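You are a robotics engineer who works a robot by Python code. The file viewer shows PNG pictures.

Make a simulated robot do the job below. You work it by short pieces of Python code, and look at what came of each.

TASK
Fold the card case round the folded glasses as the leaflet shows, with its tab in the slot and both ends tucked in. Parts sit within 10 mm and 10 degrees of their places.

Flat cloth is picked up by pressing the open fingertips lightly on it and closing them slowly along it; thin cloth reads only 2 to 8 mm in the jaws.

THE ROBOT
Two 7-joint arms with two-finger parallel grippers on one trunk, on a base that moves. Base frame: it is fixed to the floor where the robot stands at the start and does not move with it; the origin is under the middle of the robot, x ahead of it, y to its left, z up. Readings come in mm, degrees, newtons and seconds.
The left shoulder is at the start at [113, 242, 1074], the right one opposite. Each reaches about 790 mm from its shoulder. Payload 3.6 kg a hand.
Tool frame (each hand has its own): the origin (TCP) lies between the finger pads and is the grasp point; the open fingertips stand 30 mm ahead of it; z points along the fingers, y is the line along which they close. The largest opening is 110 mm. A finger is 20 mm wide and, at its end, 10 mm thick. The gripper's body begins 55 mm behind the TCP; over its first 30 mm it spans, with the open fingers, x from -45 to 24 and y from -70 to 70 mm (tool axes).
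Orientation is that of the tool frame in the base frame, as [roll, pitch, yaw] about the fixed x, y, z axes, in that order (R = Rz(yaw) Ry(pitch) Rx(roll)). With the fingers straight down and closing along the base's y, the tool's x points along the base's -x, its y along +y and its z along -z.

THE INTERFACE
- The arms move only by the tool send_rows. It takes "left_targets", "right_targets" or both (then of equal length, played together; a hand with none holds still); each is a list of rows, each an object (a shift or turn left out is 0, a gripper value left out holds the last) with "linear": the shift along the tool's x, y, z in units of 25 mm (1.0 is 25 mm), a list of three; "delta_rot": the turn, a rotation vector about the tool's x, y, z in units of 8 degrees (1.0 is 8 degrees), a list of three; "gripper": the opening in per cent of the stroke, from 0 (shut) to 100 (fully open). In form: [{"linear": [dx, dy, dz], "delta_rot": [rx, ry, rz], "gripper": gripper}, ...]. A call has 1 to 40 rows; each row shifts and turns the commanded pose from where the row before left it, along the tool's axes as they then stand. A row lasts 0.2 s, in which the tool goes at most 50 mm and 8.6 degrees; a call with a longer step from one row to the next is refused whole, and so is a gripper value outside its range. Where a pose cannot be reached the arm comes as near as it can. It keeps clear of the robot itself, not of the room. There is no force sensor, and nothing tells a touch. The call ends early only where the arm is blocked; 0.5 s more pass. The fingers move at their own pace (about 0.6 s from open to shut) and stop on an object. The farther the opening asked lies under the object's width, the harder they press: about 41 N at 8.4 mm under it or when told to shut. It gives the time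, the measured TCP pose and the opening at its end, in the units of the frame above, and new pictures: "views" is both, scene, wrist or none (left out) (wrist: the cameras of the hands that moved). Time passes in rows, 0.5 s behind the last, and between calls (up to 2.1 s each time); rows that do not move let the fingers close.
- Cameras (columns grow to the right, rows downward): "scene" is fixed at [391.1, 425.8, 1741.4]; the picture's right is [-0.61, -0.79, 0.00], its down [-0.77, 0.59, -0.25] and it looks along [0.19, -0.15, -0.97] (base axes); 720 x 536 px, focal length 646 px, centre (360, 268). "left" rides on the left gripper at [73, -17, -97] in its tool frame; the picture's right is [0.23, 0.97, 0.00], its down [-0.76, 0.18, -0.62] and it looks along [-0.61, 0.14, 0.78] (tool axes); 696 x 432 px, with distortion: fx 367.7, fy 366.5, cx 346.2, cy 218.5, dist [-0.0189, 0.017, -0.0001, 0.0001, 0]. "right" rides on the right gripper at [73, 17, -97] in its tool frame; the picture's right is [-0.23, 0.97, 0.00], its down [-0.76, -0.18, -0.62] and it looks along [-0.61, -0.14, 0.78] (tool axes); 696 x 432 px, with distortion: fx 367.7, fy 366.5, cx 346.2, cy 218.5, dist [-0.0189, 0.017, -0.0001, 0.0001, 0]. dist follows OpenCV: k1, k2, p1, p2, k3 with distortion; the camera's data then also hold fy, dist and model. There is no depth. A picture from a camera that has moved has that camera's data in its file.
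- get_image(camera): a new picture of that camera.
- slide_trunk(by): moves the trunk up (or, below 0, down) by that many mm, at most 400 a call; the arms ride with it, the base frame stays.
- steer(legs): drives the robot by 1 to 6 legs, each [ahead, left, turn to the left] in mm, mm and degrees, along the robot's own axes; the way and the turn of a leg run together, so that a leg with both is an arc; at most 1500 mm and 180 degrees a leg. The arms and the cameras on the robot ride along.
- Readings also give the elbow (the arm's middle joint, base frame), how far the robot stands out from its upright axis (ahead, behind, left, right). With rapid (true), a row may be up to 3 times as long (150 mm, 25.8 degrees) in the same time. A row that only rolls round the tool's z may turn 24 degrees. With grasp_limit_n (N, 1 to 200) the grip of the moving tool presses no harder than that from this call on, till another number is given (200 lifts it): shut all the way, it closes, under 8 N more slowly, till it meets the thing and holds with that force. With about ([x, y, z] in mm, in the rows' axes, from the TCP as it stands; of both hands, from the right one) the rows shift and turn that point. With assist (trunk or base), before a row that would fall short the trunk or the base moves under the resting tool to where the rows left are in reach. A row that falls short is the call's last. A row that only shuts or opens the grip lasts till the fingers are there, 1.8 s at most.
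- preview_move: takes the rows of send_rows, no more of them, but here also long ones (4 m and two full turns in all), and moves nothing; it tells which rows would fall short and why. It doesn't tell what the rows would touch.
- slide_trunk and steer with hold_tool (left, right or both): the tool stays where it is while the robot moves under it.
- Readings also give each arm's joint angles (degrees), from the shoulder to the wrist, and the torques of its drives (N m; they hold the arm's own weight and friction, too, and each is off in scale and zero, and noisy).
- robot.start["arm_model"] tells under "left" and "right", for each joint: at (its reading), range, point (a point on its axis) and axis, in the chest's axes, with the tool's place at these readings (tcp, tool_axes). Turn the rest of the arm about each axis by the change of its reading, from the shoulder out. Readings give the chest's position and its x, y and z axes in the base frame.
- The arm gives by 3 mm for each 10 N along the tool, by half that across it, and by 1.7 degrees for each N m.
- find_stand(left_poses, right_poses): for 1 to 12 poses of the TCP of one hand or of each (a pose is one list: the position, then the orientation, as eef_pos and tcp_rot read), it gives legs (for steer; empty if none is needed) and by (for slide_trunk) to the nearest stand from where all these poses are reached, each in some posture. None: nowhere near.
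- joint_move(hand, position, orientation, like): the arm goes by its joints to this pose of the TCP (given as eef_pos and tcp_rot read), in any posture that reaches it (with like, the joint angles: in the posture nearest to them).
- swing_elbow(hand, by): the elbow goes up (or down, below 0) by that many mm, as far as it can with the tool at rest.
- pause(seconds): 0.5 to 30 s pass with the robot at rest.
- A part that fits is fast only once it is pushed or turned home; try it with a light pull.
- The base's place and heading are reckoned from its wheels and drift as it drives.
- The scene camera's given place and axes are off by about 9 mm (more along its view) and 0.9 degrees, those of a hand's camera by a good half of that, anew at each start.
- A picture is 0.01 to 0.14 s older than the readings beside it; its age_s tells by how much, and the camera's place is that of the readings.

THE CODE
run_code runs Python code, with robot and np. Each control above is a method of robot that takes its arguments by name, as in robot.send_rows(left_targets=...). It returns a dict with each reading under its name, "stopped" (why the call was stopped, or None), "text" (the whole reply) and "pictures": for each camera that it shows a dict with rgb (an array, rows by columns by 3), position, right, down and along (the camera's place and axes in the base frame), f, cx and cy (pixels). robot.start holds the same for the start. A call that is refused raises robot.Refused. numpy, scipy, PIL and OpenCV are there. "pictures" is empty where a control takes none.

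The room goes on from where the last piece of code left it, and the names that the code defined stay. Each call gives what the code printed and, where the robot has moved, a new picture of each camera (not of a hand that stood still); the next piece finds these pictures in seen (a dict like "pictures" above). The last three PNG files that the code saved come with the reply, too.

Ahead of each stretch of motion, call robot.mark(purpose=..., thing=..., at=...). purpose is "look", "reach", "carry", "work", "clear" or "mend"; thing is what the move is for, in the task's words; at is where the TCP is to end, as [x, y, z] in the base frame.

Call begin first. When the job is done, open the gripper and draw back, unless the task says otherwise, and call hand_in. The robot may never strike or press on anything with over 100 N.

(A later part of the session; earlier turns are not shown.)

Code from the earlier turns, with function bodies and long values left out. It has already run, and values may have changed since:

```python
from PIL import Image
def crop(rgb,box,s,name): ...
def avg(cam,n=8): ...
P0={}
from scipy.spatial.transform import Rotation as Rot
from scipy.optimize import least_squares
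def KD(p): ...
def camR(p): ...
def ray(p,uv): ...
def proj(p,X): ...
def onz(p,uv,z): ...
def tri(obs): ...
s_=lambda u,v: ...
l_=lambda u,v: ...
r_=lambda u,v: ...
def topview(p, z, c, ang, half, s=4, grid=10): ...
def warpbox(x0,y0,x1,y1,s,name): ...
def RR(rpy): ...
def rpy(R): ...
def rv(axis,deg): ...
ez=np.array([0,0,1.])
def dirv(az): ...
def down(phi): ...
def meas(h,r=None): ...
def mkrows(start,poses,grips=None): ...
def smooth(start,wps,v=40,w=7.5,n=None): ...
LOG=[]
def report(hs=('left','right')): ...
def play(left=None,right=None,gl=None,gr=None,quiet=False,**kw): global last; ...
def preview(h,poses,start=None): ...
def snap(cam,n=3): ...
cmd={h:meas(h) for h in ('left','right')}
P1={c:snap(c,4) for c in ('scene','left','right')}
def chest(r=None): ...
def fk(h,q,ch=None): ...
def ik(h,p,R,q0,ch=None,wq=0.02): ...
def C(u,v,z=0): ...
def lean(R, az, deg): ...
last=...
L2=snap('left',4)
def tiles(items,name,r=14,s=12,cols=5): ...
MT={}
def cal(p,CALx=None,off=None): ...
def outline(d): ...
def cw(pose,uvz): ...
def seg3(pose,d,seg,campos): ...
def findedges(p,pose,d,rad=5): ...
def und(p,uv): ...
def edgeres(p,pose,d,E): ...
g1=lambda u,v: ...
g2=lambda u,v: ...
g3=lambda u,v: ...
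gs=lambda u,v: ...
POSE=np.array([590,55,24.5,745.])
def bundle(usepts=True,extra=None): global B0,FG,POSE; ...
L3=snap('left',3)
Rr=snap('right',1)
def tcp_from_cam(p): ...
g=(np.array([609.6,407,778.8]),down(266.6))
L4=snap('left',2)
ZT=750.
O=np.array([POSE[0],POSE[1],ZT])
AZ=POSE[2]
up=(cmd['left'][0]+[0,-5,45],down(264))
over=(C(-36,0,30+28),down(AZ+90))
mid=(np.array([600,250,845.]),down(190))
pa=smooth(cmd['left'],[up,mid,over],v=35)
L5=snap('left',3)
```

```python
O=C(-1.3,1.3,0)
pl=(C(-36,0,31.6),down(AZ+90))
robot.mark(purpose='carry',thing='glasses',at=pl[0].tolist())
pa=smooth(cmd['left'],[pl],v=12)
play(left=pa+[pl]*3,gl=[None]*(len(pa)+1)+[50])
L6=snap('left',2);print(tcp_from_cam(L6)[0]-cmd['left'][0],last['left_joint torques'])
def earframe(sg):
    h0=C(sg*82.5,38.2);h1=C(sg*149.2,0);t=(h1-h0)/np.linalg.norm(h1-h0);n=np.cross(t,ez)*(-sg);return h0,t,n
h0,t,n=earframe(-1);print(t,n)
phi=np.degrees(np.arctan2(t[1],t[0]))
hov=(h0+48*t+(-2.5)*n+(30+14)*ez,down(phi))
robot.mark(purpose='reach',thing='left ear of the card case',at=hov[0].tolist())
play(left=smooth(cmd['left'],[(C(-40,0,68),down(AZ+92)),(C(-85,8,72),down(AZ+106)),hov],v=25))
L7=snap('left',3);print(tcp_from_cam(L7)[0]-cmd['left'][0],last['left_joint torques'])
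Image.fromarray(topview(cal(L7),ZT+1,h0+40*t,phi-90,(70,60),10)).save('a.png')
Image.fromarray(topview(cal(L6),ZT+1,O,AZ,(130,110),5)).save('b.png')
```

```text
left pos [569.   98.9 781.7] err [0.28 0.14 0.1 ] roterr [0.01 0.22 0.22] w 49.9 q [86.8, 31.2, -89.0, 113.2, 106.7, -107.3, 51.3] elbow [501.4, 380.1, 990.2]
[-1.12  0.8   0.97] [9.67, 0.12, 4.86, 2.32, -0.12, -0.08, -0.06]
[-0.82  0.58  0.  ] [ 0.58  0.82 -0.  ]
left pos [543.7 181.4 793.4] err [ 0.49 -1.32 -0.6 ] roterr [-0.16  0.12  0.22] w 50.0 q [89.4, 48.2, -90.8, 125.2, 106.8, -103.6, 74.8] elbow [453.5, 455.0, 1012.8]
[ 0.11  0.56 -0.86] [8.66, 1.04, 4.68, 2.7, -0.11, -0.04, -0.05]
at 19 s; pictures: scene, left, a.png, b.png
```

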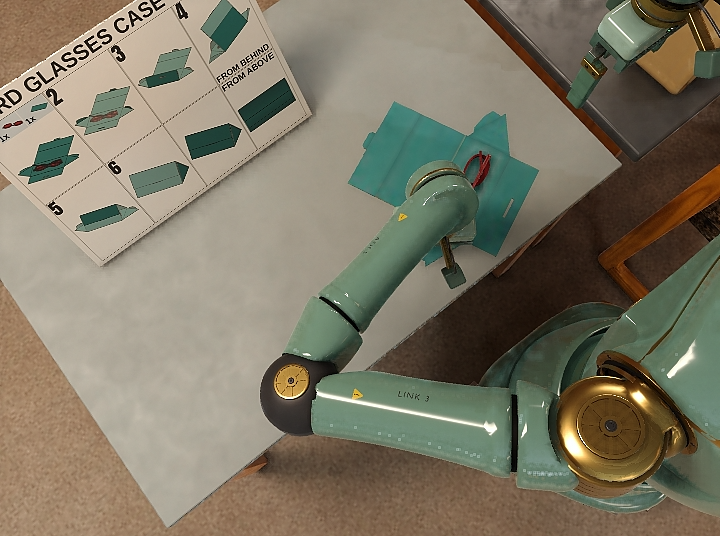

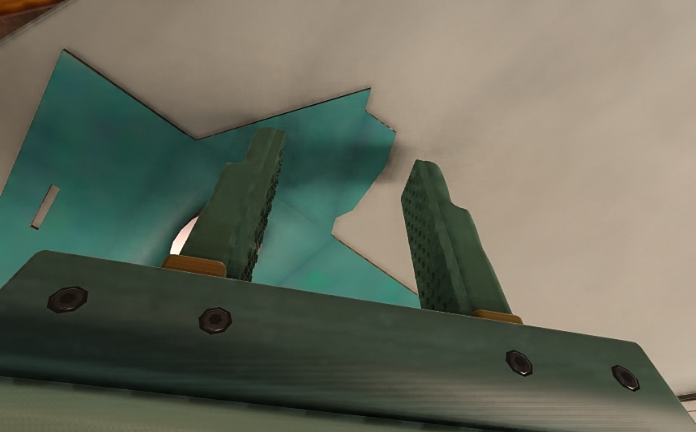

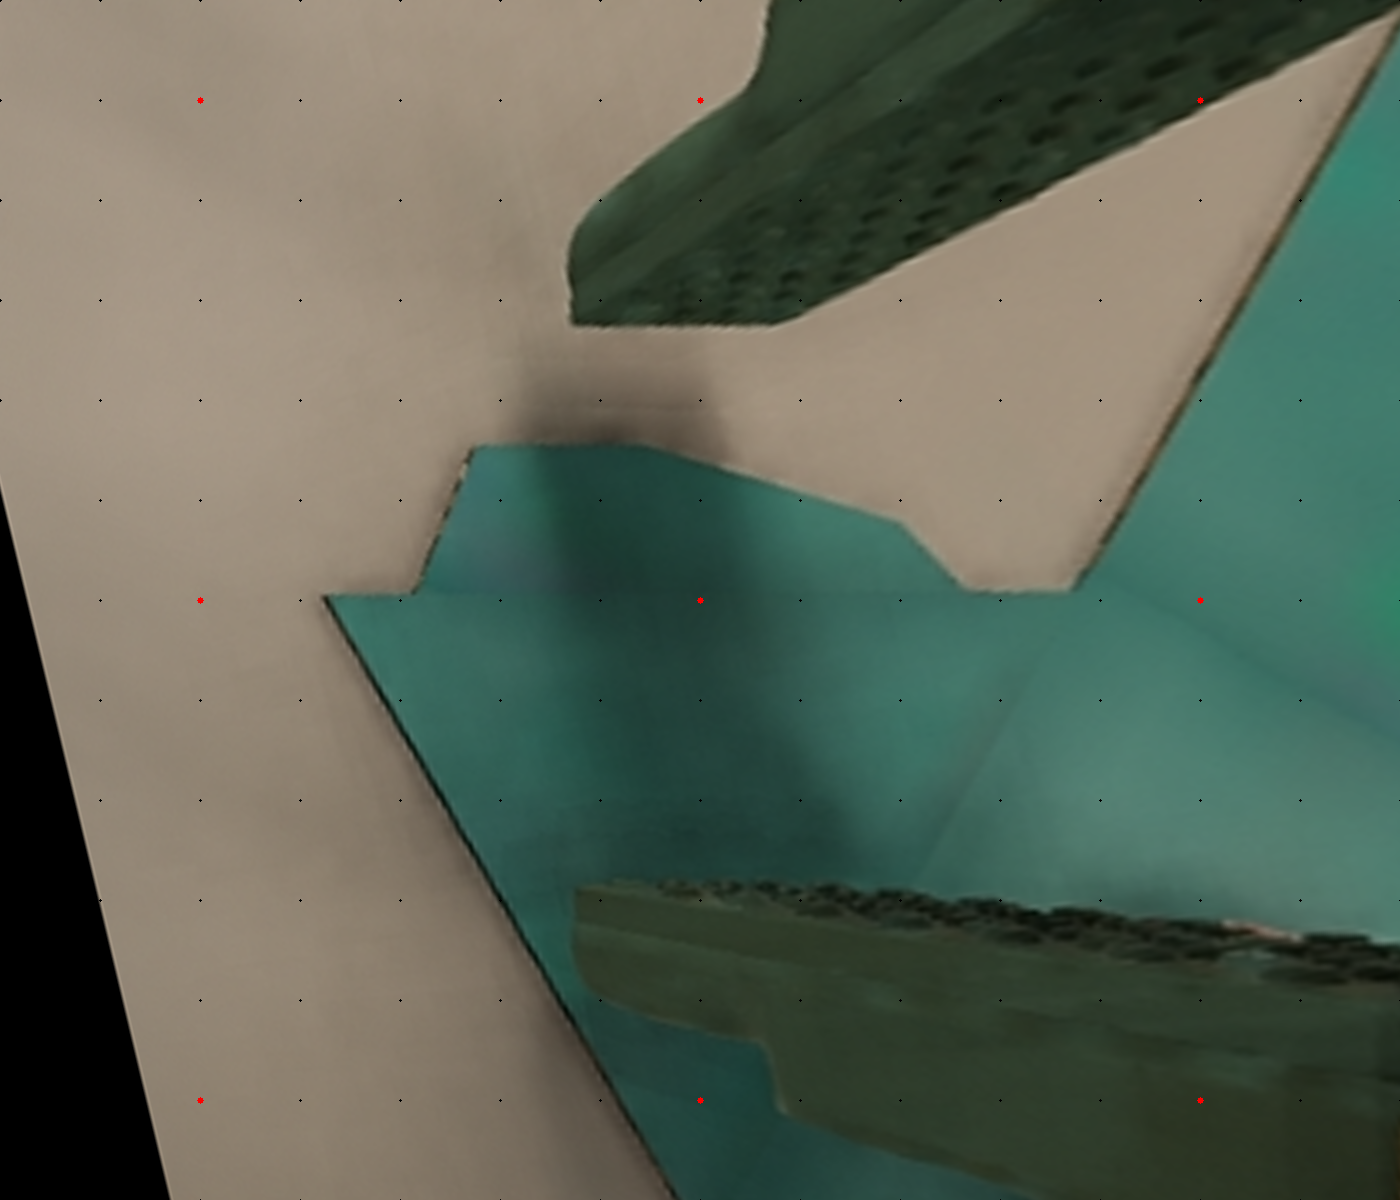

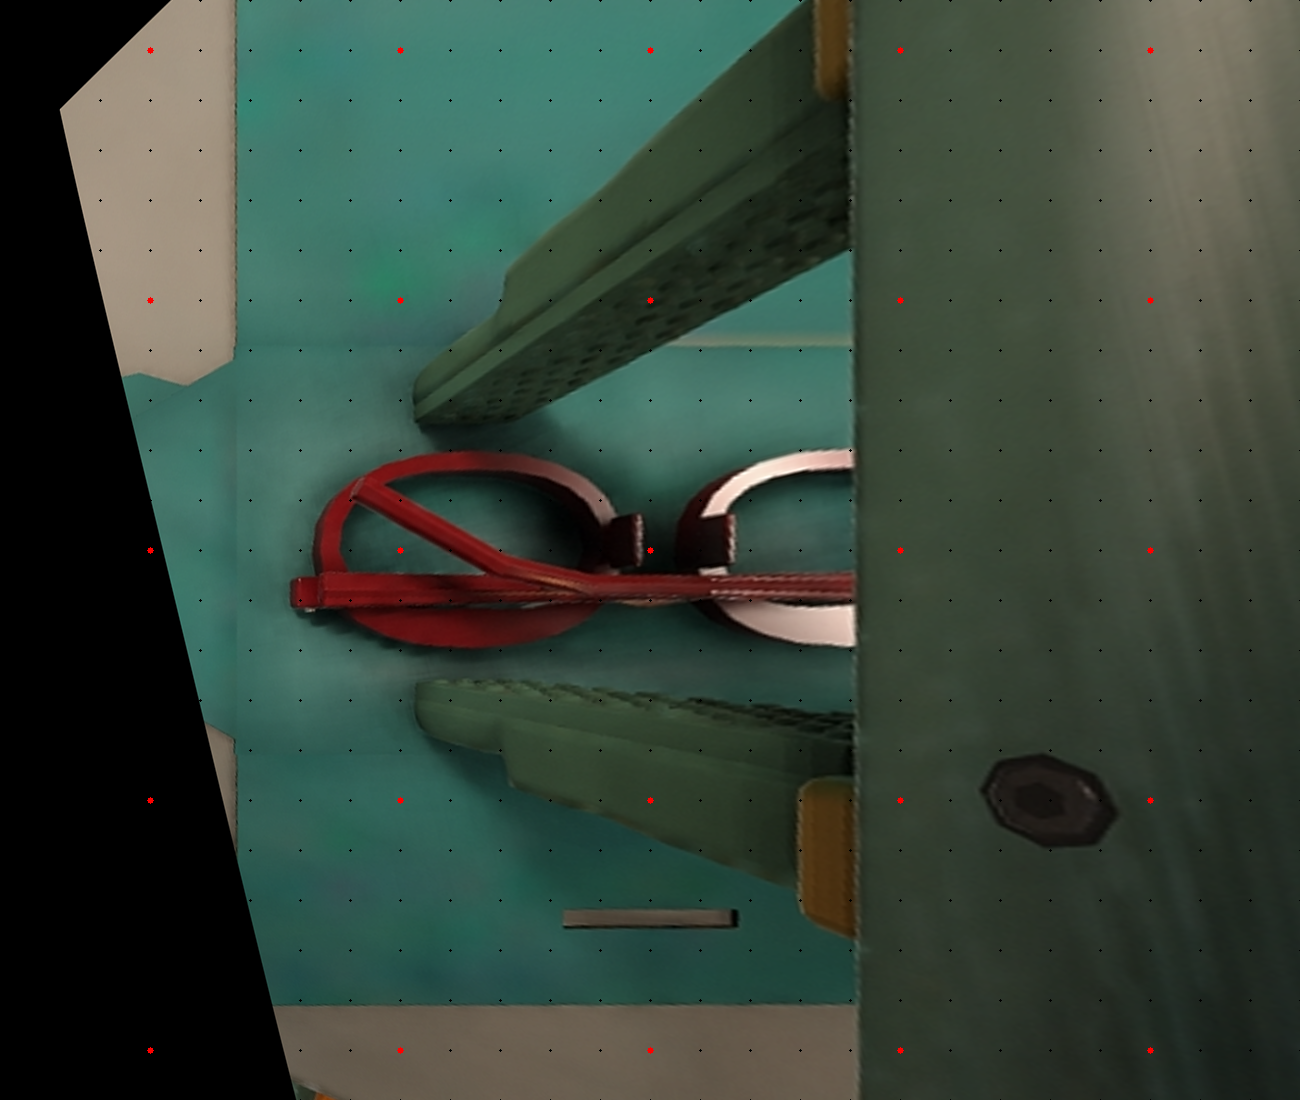

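```python
TH=1.2
def pr_pose(Hh,n,xdir,D,rho,w,press,base=TH):
    # inner fingertip rolls on the parent panel; pad plane starts D inside of the hinge
    r=np.radians(rho);y=np.cos(r)*n+np.sin(r)*ez;up=-np.sin(r)*n+np.cos(r)*ez
    if rho>0:
        c=Hh+(-D-7.3-2.5*r)*n+(base+2.5)*ez;Pi=c+7.3*y-2.5*up
    else: Pi=Hh-D*n+base*ez
    z=-up;R=np.array([xdir,np.cross(z,xdir),z]).T
    return Pi+w/2*y+30*up-press*ez,R
def pr_solve(D,L,th,grab=0.0):
    t=np.radians(th);E=np.array([L*np.cos(t),.6+L*np.sin(t)])+.6*np.array([np.sin(t),-np.cos(t)])
    def f(x):
        r=np.radians(x[0]);y=np.array([np.cos(r),np.sin(r)]);up=np.array([-np.sin(r),np.cos(r)])
        Pi=np.array([-D-7.3-2.5*r,TH+2.5])+7.3*y-2.5*up if r>0 else np.array([-D,TH])
        return Pi+x[1]*y+grab*up-E
    return least_squares(f,[5,D+L]).x
for th in (0,10,20,40,60,75,90,105,120):print(th,pr_solve(22,15,th))
Hh=h0+51*t+0.7*n
robot.mark(purpose='work',thing='left ear of the card case',at=pr_pose(Hh,n,t,22,0,40,0)[0].tolist())
a=pr_pose(Hh,n,t,22,-1.6,40.5,-5);b=pr_pose(Hh,n,t,22,-1.6,40.5,0);c=pr_pose(Hh,n,t,22,-1.6,40.5,4)
play(left=[((cmd['left'][0]+a[0])/2,a[1]),a,a,b,c],gl=40.5,grasp_limit_n=6)
L8=snap('left',3);print(tcp_from_cam(L8)[0]-cmd['left'][0],last['left_joint torques'])
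crop(L8['rgb'],(220,40,480,260),6,'a.png')
```

```text
0 [-1.86 37.02]
10 [ 1.83 36.9 ]
20 [ 5.18 36.48]
40 [11.7  34.75]
60 [17.78 31.9 ]
75 [21.86 29.1 ]
90 [25.31 25.82]
105 [27.84 22.15]
120 [28.95 18.27]
left pos [542.8 185.1 780.9] err [ 0.72 -1.22  4.28] roterr [ 0.02 -0.14 -0.18] w 39.9 q [86.8, 49.2, -90.3, 124.1, 104.7, -101.3, 71.4] elbow [446.6, 462.1, 1004.9]
[ 0.68 -1.37  4.2 ] [6.16, 1.15, 2.04, 1.24, -0.25, -0.14, -0.01]
at 21 s; pictures: scene, left, a.png
```

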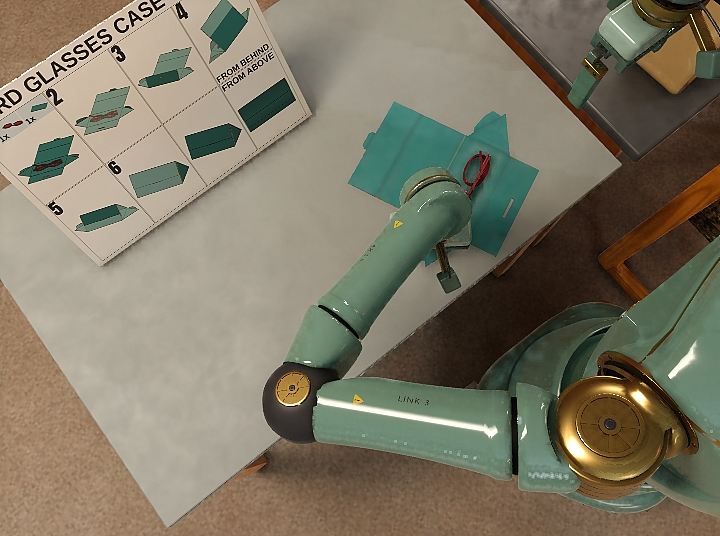

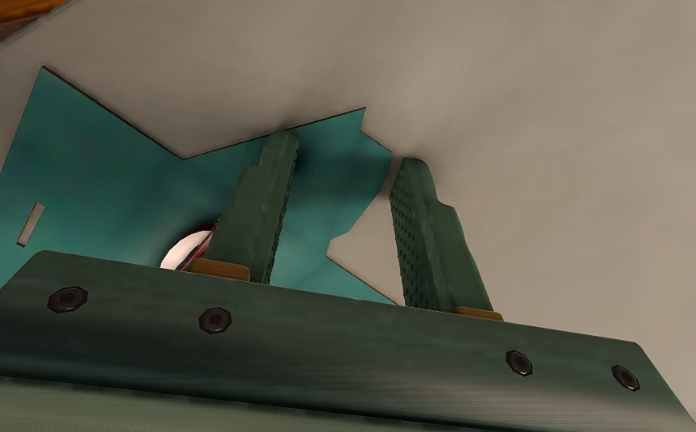

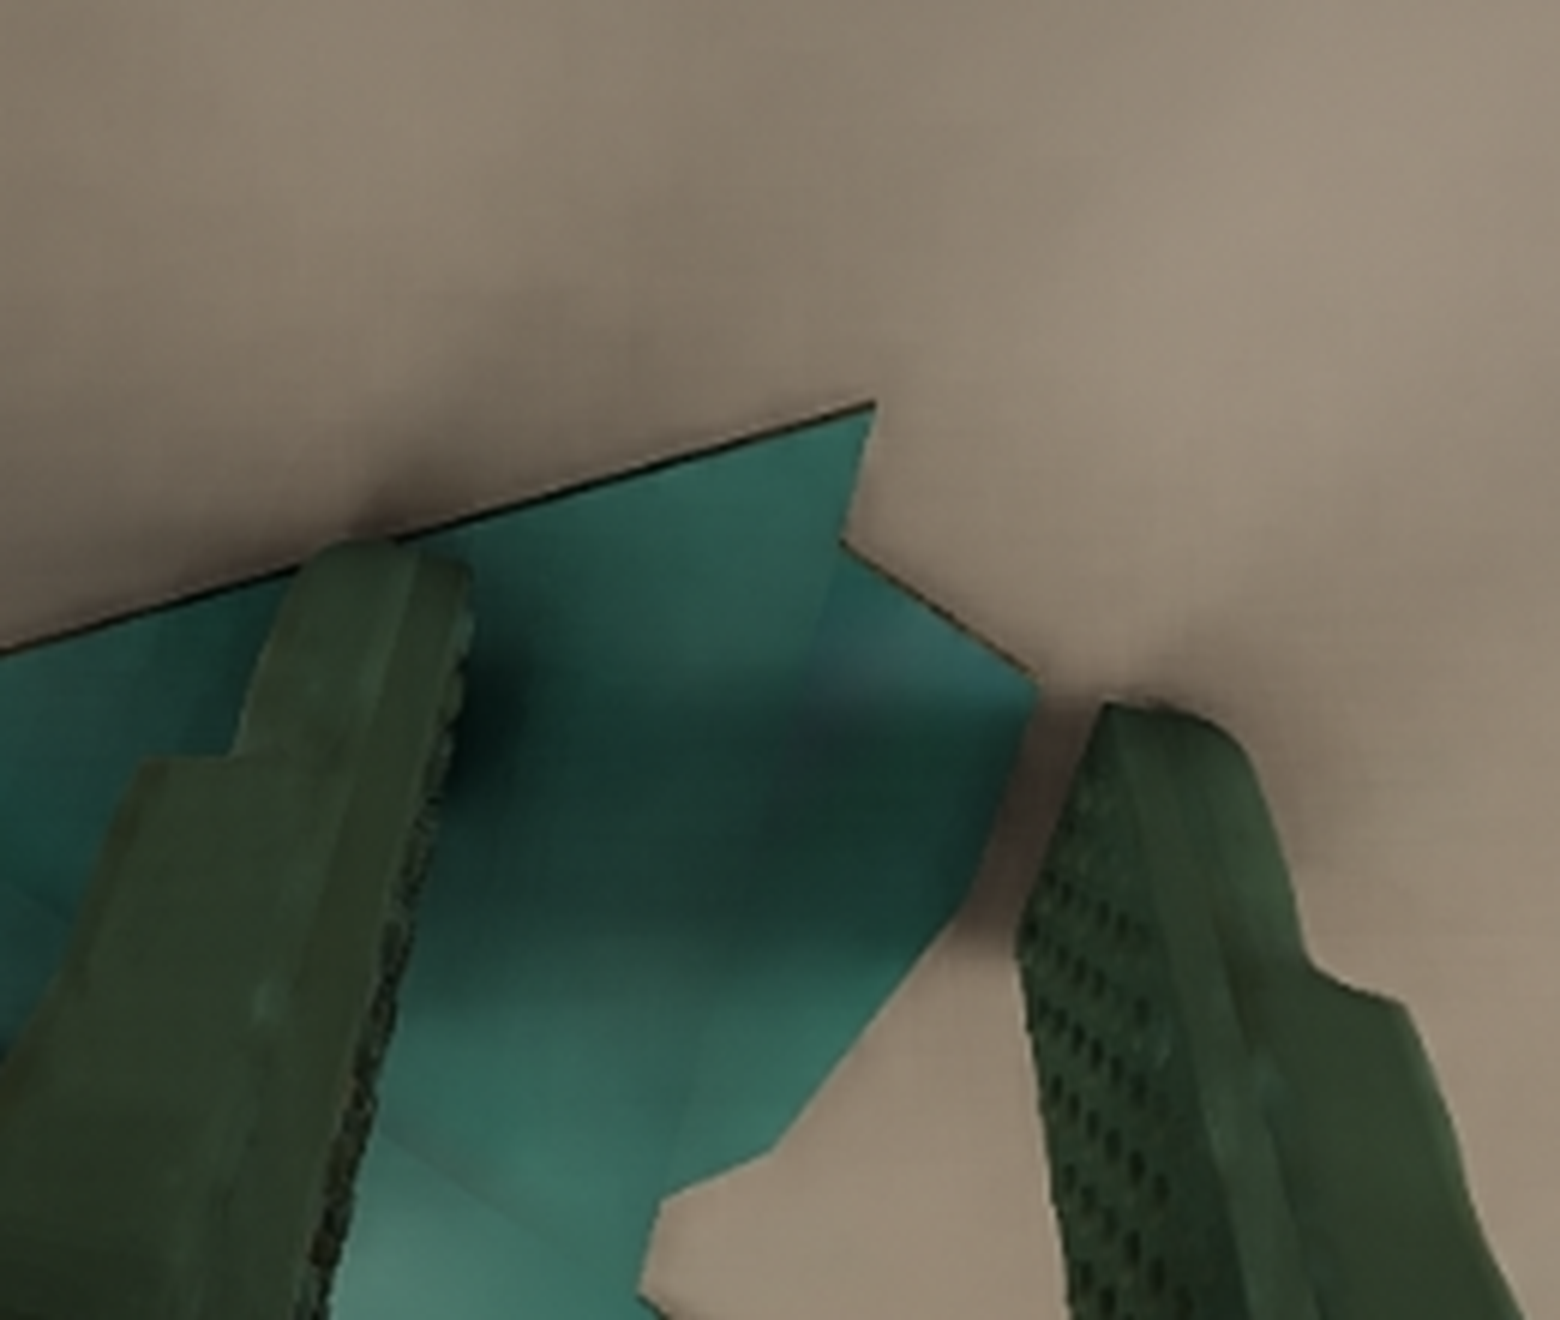

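```python
c=pr_pose(Hh,n,t,22,-1.4,37.5,4.5)
play(left=[c]*4,gl=31,grasp_limit_n=6)
L9=snap('left',3);print(tcp_from_cam(L9)[0]-cmd['left'][0],last['left_joint torques'])
crop(L9['rgb'],(220,40,480,260),6,'a.png')
```

```text
left pos [542.4 184.6 780.9] err [ 1.25 -0.41  4.67] roterr [-0.26 -0.19 -0.18] w 35.9 q [86.7, 49.2, -90.3, 124.3, 104.4, -101.2, 71.6] elbow [447.2, 458.6, 1003.6]
[0.84 0.26 4.51] [5.67, 0.28, 1.49, 1.64, 0.01, 0.09, -0.06]
at 22 s; pictures: scene, left, a.png
```

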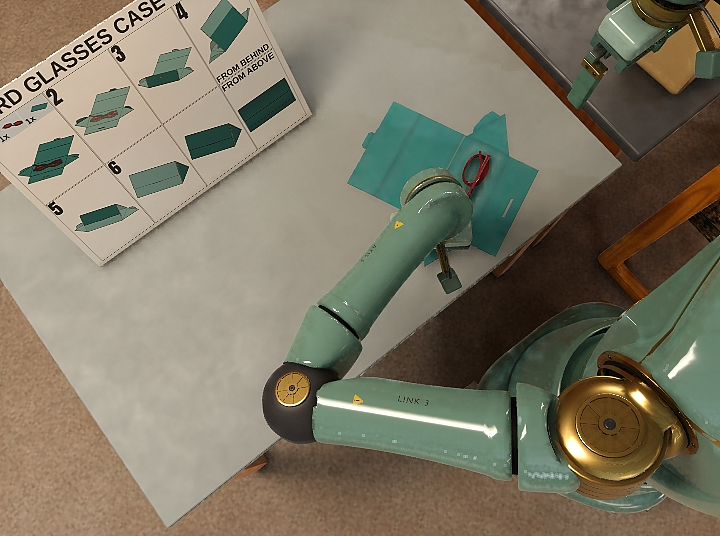

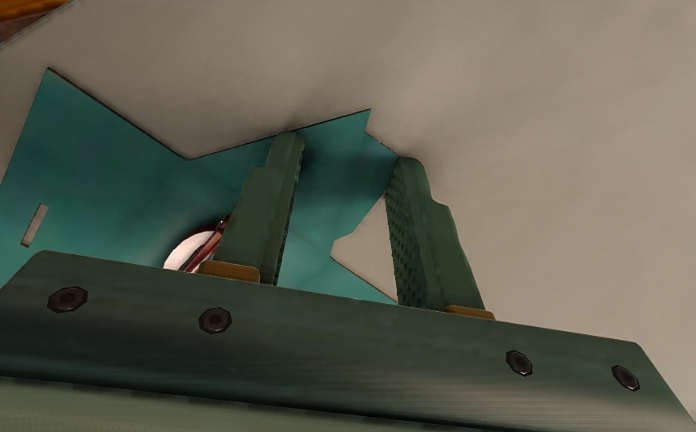

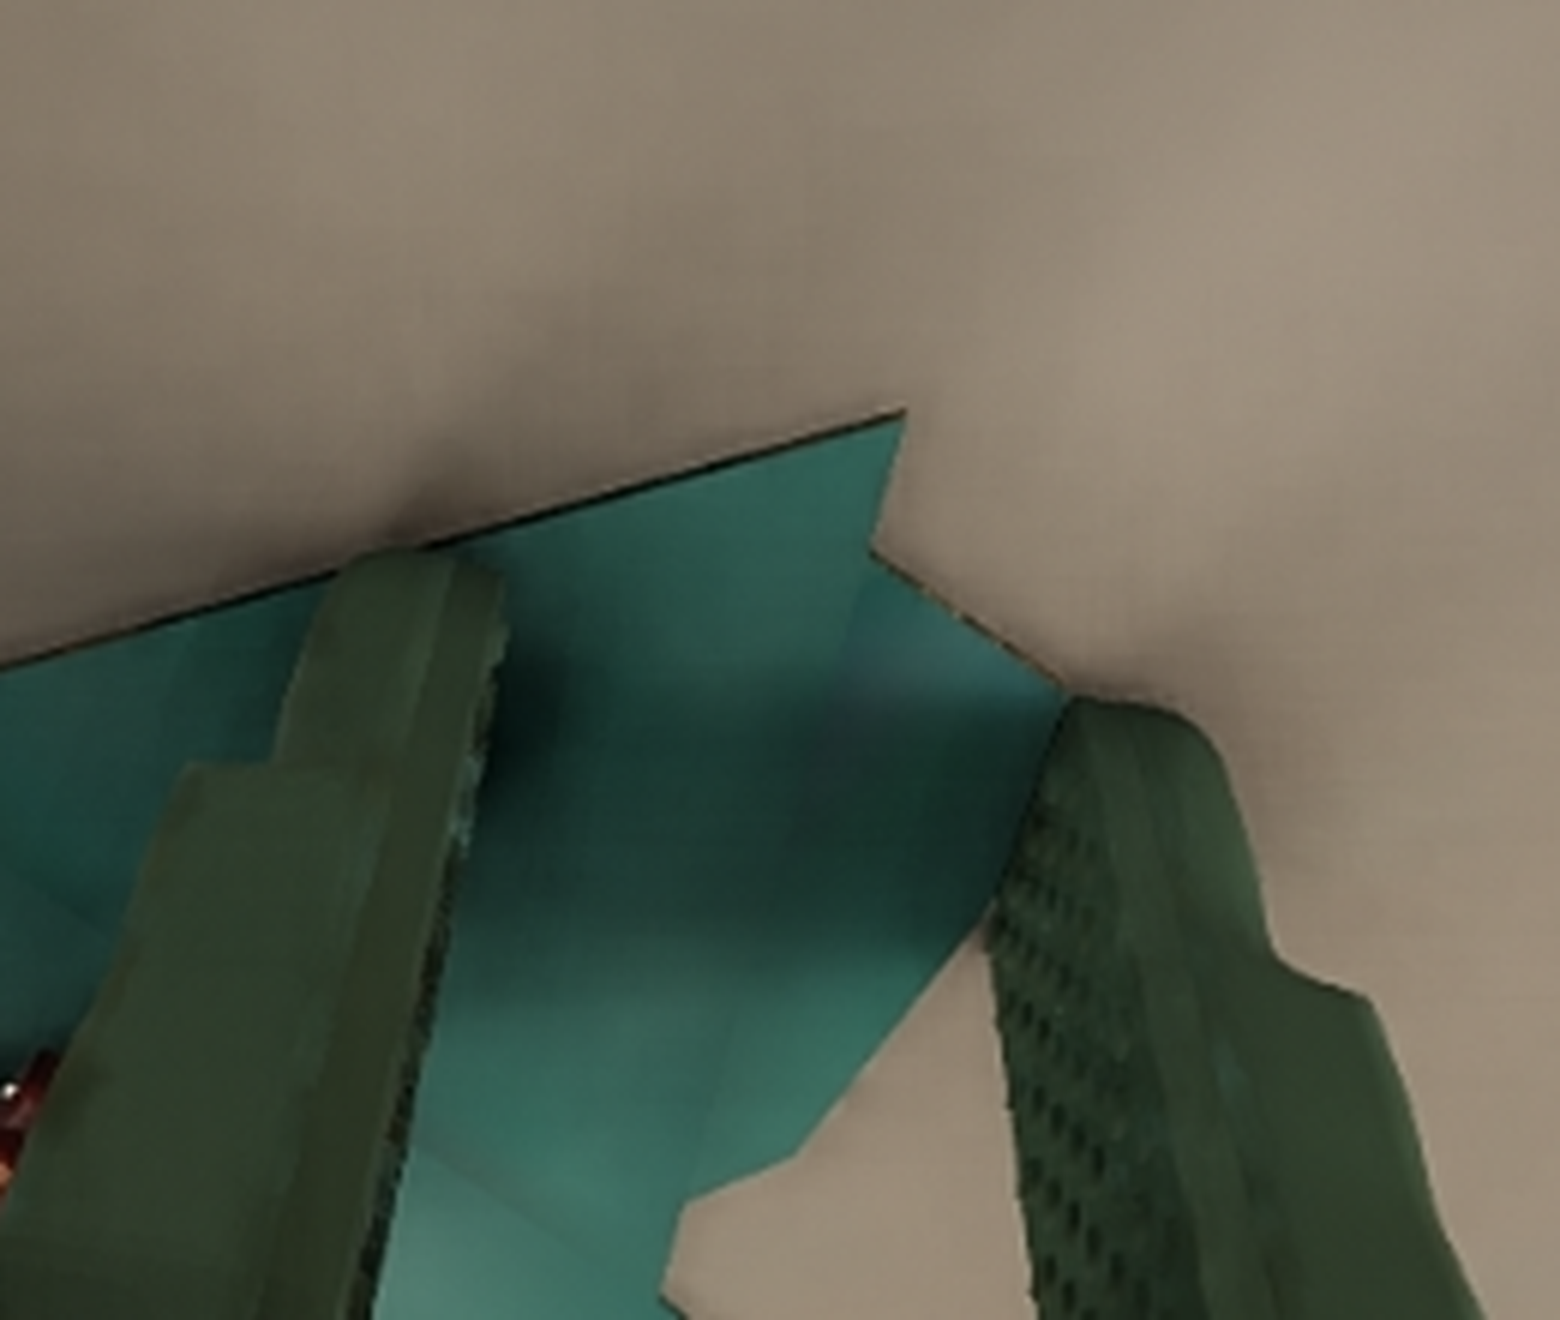

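```python
pa=[pr_pose(Hh,n,t,22,*pr_solve(22,15,th),4.5) for th in (5,12,21,32,45)]
play(left=pa)
L10=snap('left',3);print(tcp_from_cam(L10)[0]-cmd['left'][0],last['left_joint torques'])
crop(L10['rgb'],(220,40,480,260),6,'a.png')
```

```text
left pos [535.5 175.6 785.5] err [ 0.1  -1.29  3.94] roterr [-0.37 -0.23 -0.08] w 29.4 q [92.7, 41.1, -99.0, 128.9, 101.6, -114.0, 92.0] elbow [478.1, 426.9, 1016.5]
[0.65 0.14 4.05] [6.74, 0.4, 3.0, 2.2, -0.07, 0.14, -0.1]
at 23 s; pictures: scene, left, a.png
```

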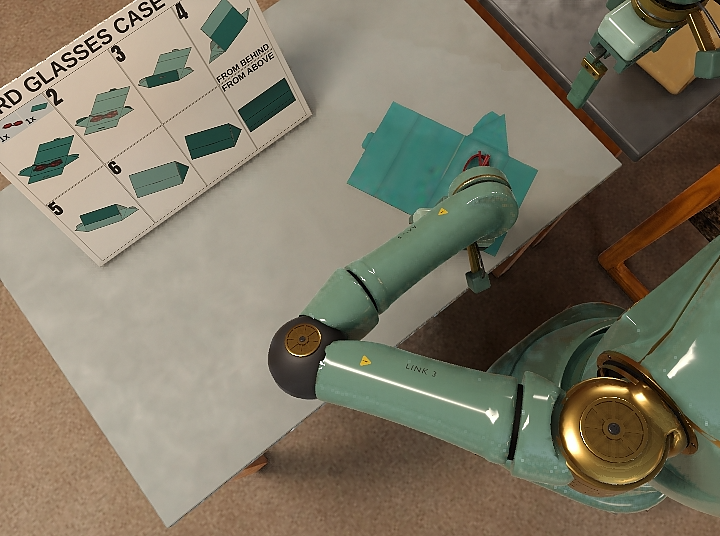

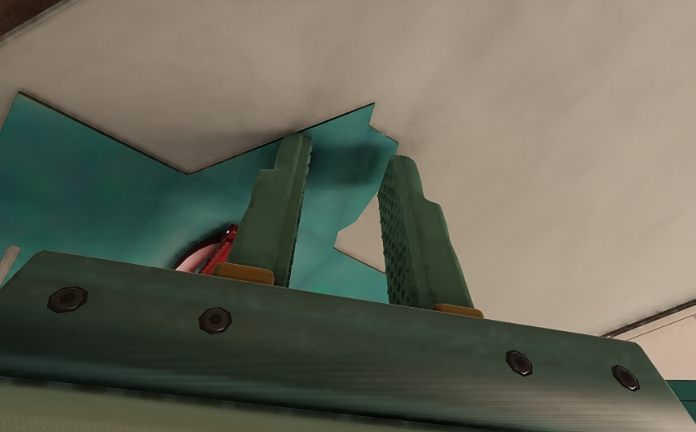

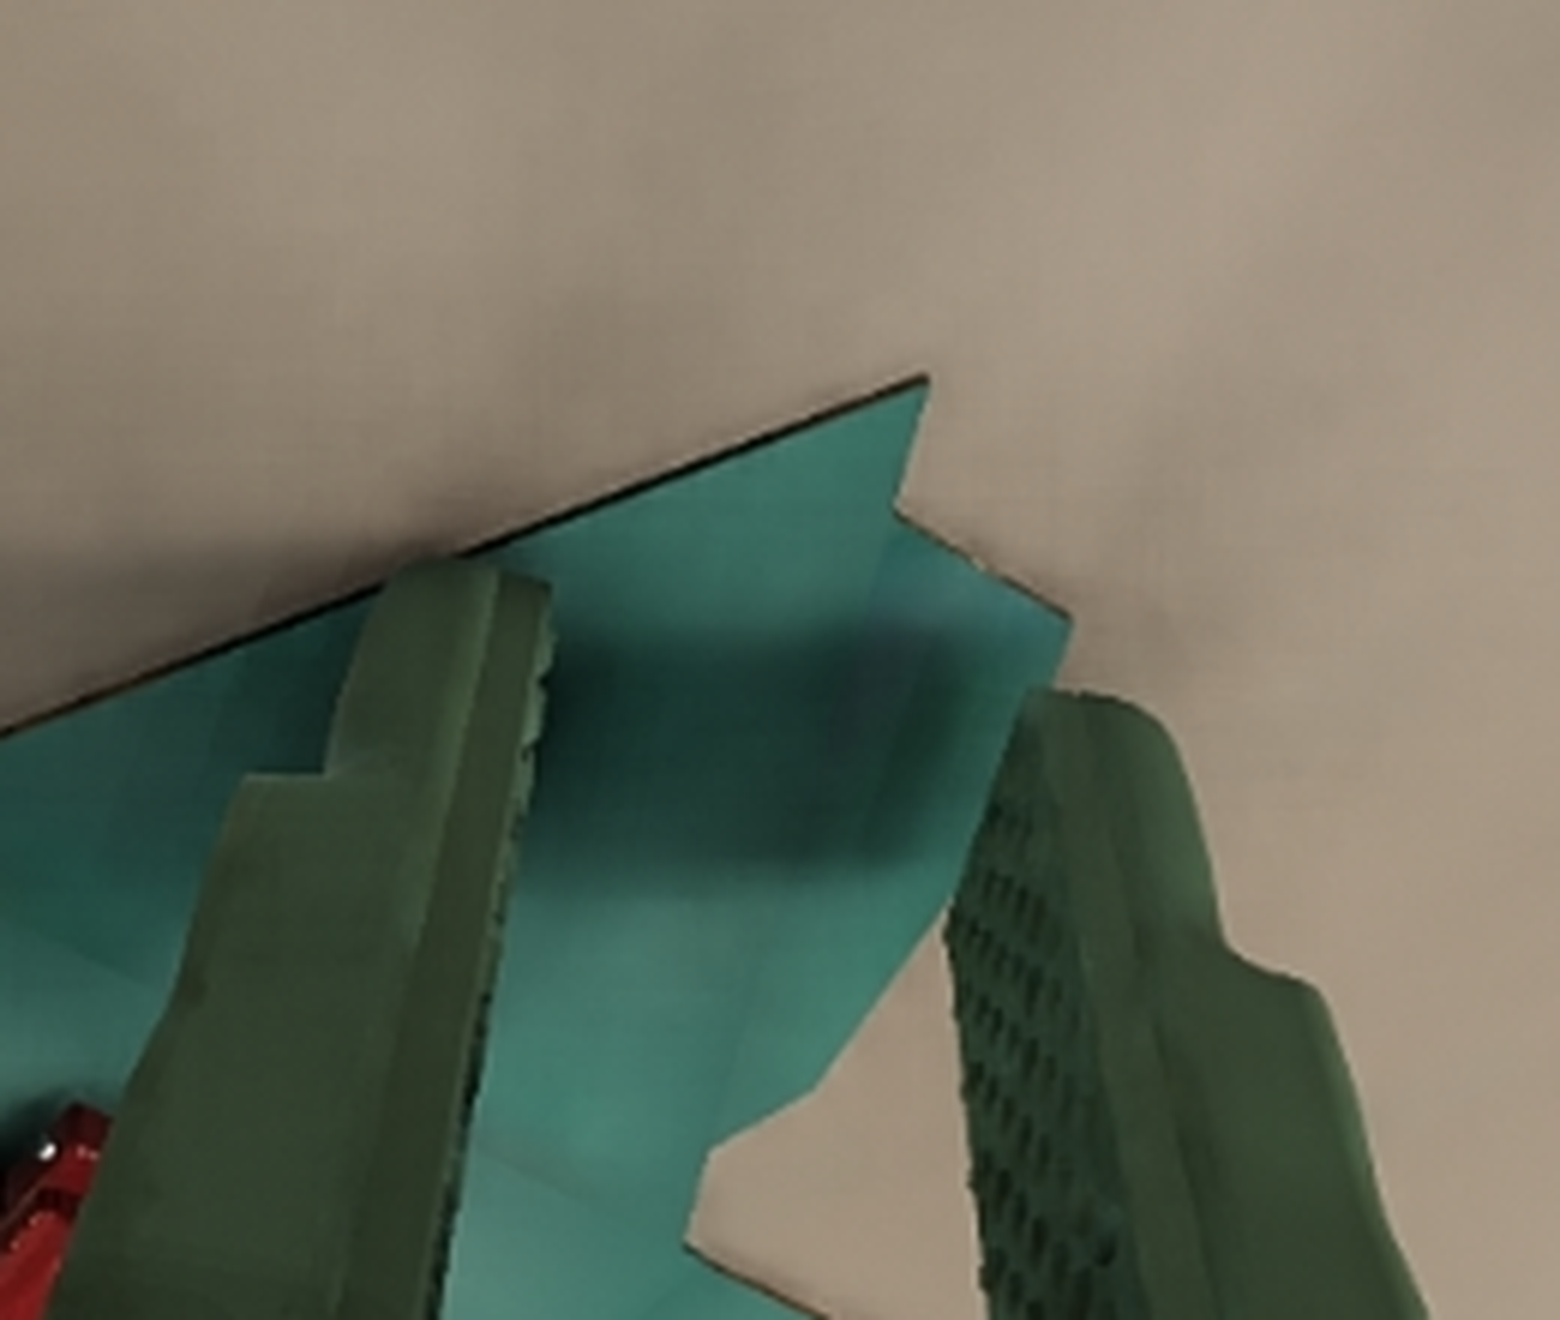

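```python
ims=[topview(cal(p),ZT+1.2,h0+40*t,phi-90,(45,24),16) for p in (L8,L9,L10)]
Image.fromarray(np.vstack(ims[:2])).save('a.png');Image.fromarray(ims[2]).save('b.png')
for p in (L8,L9,L10):
    a,R=tcp_from_cam(p);print([ (a+R@np.array([0,s*p['w']/2,30]))[2].round(2) for s in (-1,1)],[ ((a+R@np.array([0,s*p['w']/2,30])-Hh)@n).round(2) for s in (-1,1)])
print(LOG[-1]['text'])
```

```text
[np.float64(751.42), np.float64(750.26)] [np.float64(-22.45), np.float64(17.43)]
[np.float64(751.24), np.float64(750.28)] [np.float64(-20.58), np.float64(15.31)]
[np.float64(753.07), np.float64(759.7)] [np.float64(-19.54), np.float64(9.11)]
t: 23.4
left_eef_pos: [535.5, 175.6, 785.5]
left_tcp_rot: [166.9, 0.4, 144.6]
left_gripper_width: 29.4
left_joint angles: [92.7, 41.1, -99.0, 128.9, 101.6, -114.0, 92.0]
left_joint torques: [6.74, 0.4, 3.0, 2.2, -0.07, 0.14, -0.1]
left_elbow: [478.1, 426.9, 1016.5]
right_eef_pos: [529.9, -55.9, 1079.3]
right_tcp_rot: [179.9, -0.1, -179.9]
right_gripper_width: 109.8
right_joint angles: [138.7, 23.6, -90.0, 108.1, -94.0, 113.8, -132.1]
right_joint torques: [13.84, -0.57, 7.73, -4.35, 0.06, 0.02, 0.04]
right_elbow: [483.1, -339.2, 1239.6]
left joints allow a turn about the tool's z of: [270.0, -80.0]
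trunk travel left (down, up): [-192.0, 571.0]
robot x, y, heading: [121.1, -1.2, 0.5]
stands out: [467.0, 277.0, 491.0, 394.0]
chest position: [215.8, 0.0, 1078.8]
chest axes: [[0.9657, 0.0021, -0.2597], [-0.0022, 1.0, 0.0002], [0.2597, 0.0004, 0.9657]]
at 23 s; pictures: a.png, b.png
```

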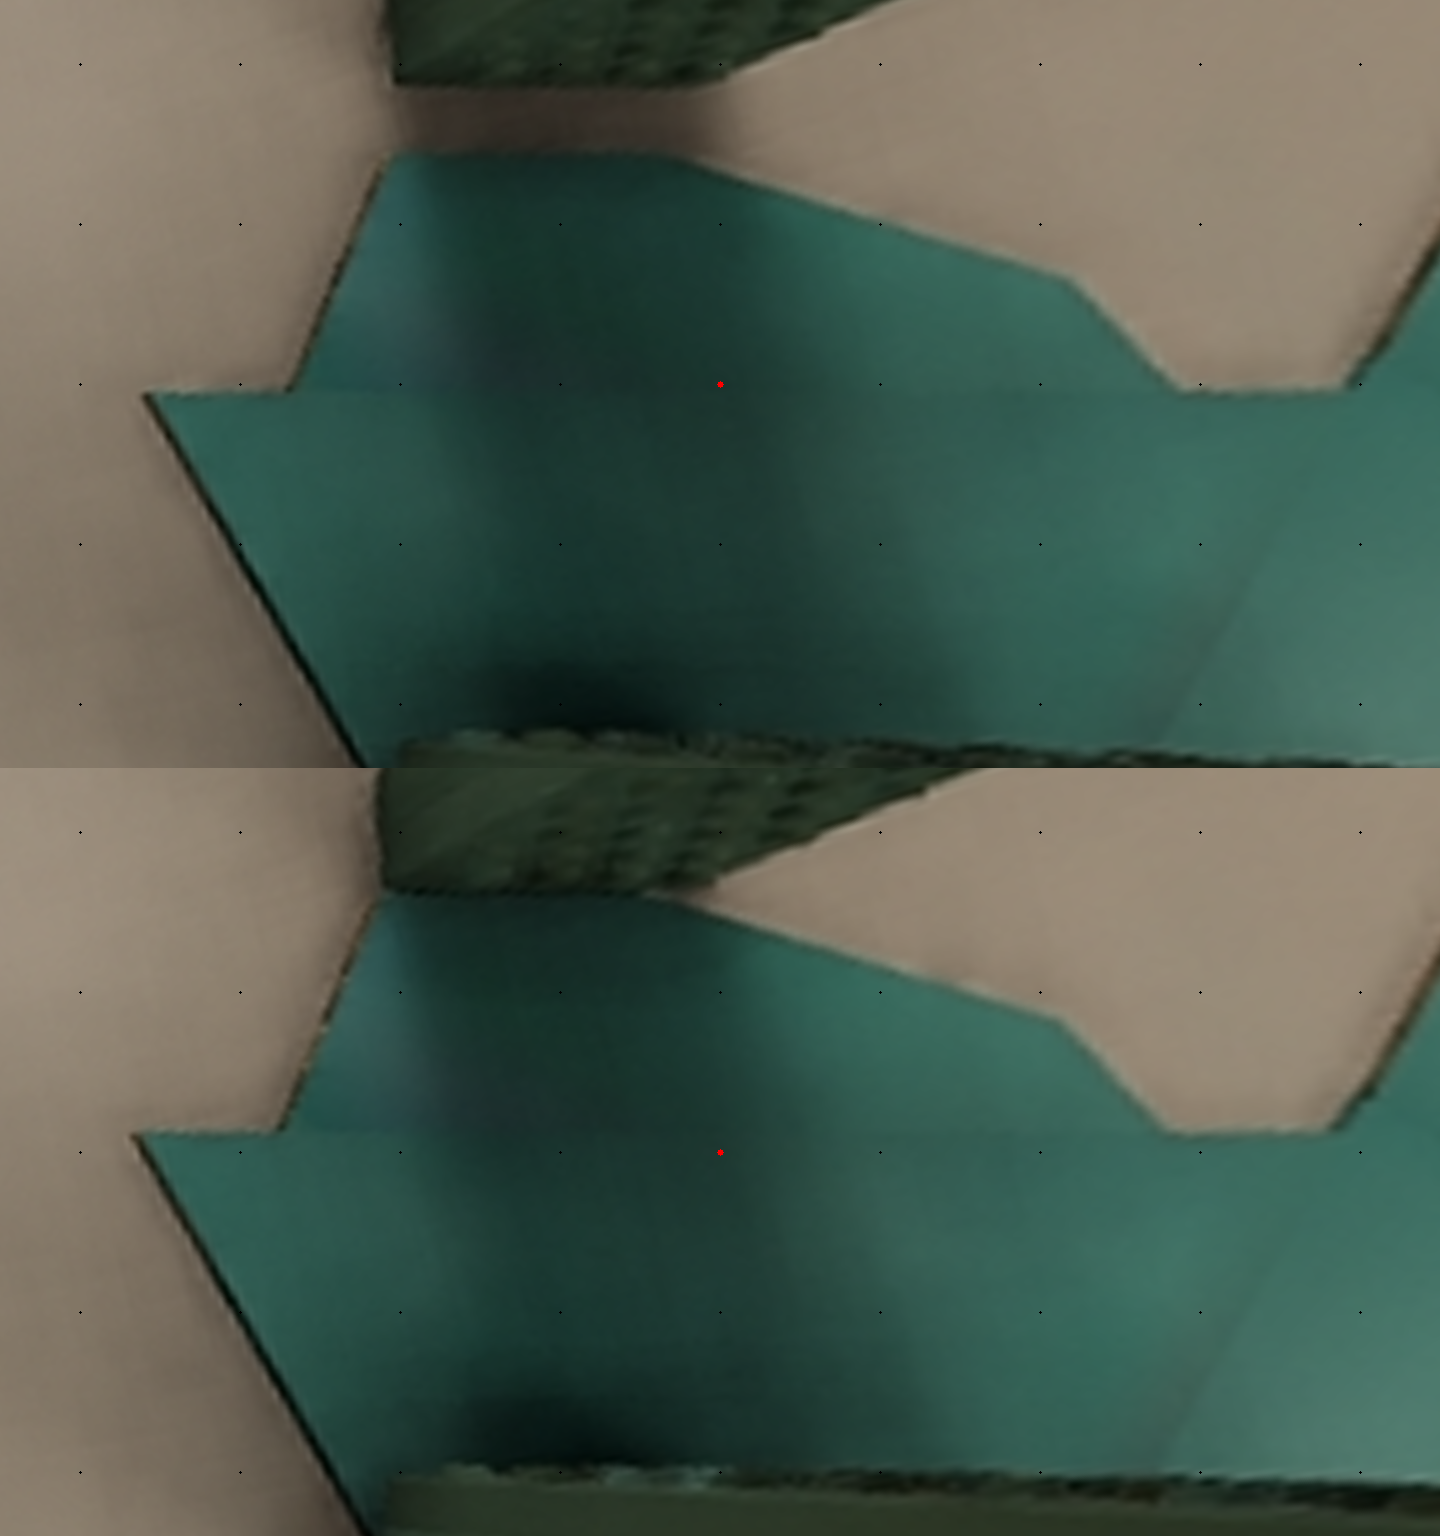

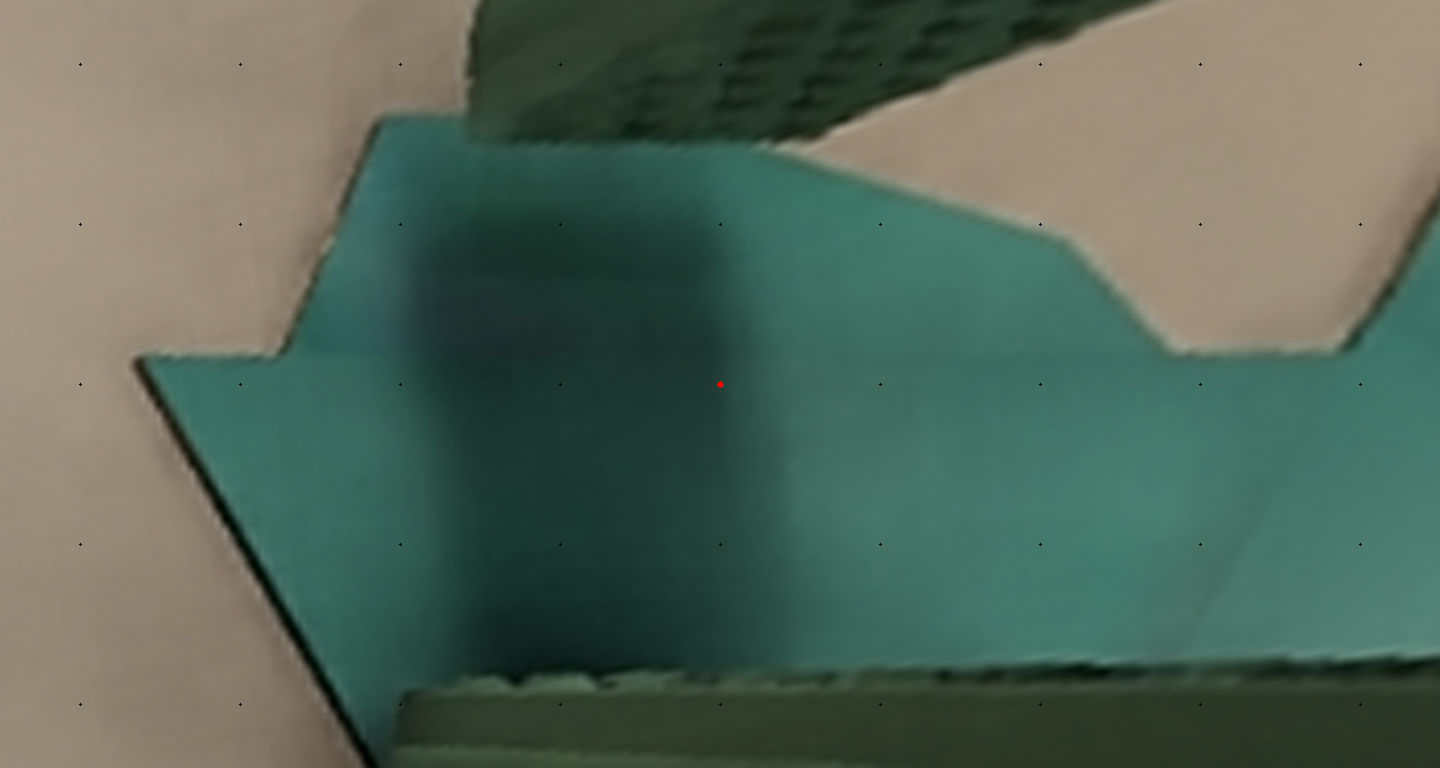

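```python
Hh=h0+52*t+1.8*n
robot.mark(purpose='mend',thing='left ear of the card case',at=pr_pose(Hh,n,t,22,0,40,0)[0].tolist())
a=pr_pose(Hh,n,t,21,8,34,-2);b=pr_pose(Hh,n,t,21,2,40,-3);b2=pr_pose(Hh,n,t,21,-1.8,40,-1.5);c=pr_pose(Hh,n,t,21,-1.8,40,5.5);c2=pr_pose(Hh,n,t,21,-1.8,36.5,5.5)
play(left=[a,a,b,b2,b2,c,c,c,c2,c2,c2],gl=[None,41]+[None]*6+[32],grasp_limit_n=14)
L11=snap('left',3);print(tcp_from_cam(L11)[0]-cmd['left'][0],last['left_joint torques'])
def earview(p,name='a.png'): Image.fromarray(topview(cal(p),ZT+1.2,h0+40*t,phi-90,(45,30),16)).save(name)
earview(L11)
```

```text
left pos [542.6 187.8 780.4] err [1.22 0.74 5.29] roterr [ 0.11 -0.2  -0.08] w 33.2 q [86.9, 49.8, -90.4, 124.3, 104.7, -101.0, 70.9] elbow [443.9, 459.9, 1006.1]
[0.23 1.23 6.37] [5.06, 0.01, 1.6, 2.56, 0.23, 0.54, -0.05]
at 26 s; pictures: scene, left, a.png
```

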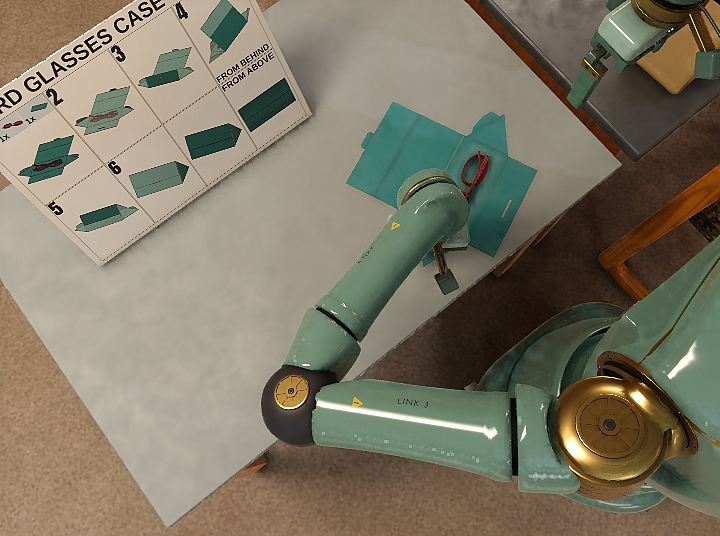

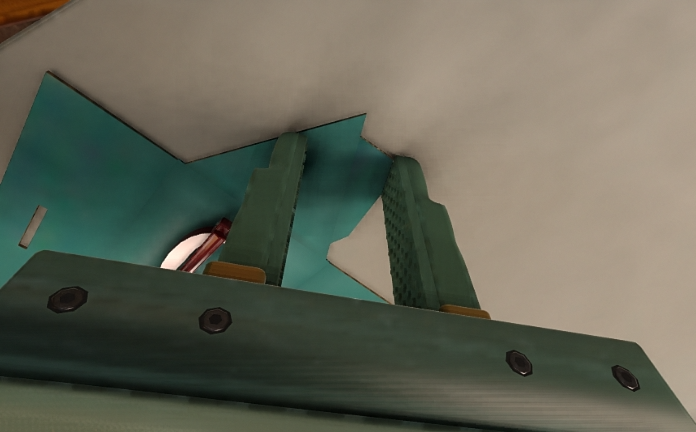

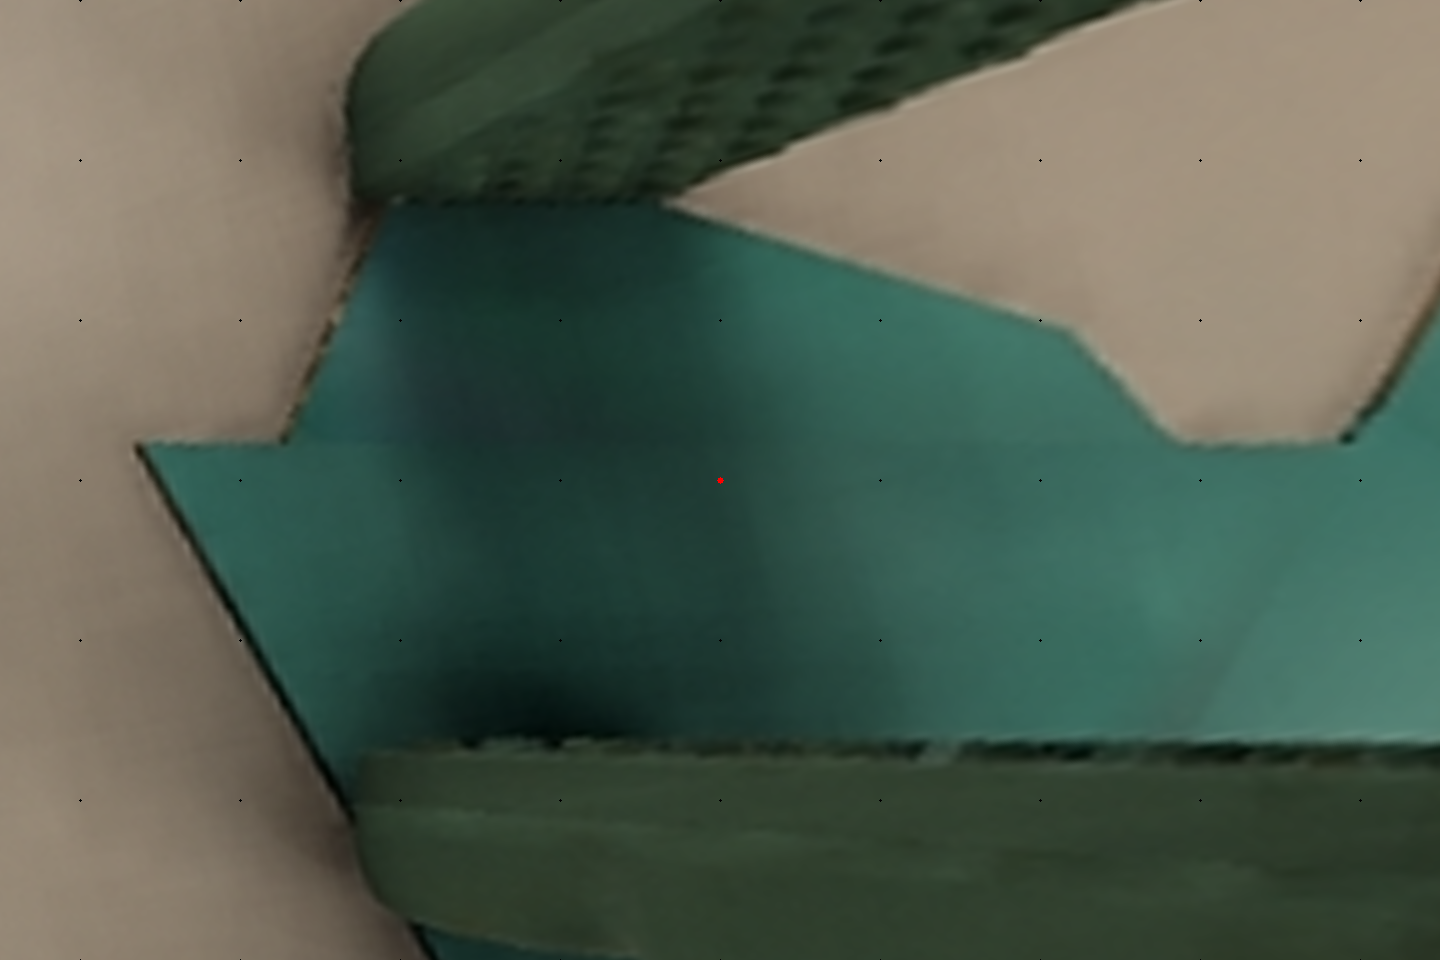

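```python
Hh=h0+52*t+2.3*n
D=21.5-2.6
pa=[pr_pose(Hh,n,t,D+.8,r,34,6) for r in (-1.3,-.9,-.5,0,.6,1.4,2.4,3.6)]
print(pa[0][0]-cmd['left'][0])
robot.mark(purpose='work',thing='left ear of the card case',at=pa[-1][0].tolist())
play(left=pa,gl=[27],grasp_limit_n=9)
L12=snap('left',3);print(tcp_from_cam(L12)[0]-cmd['left'][0],last['left_joint torques'])
earview(L12)
```

```text
[ 0.17  0.24 -0.31]
left pos [539.  184.9 783.3] err [-1.04 -0.27  6.63] roterr [-0.5  -0.01 -0.28] w 26.9 q [88.5, 47.6, -92.8, 126.4, 102.6, -104.7, 77.4] elbow [456.4, 454.8, 1008.6]
[-0.58  0.31  5.75] [5.72, 1.58, 1.79, 0.38, -0.39, -0.22, -0.13]
at 28 s; pictures: scene, left, a.png
```

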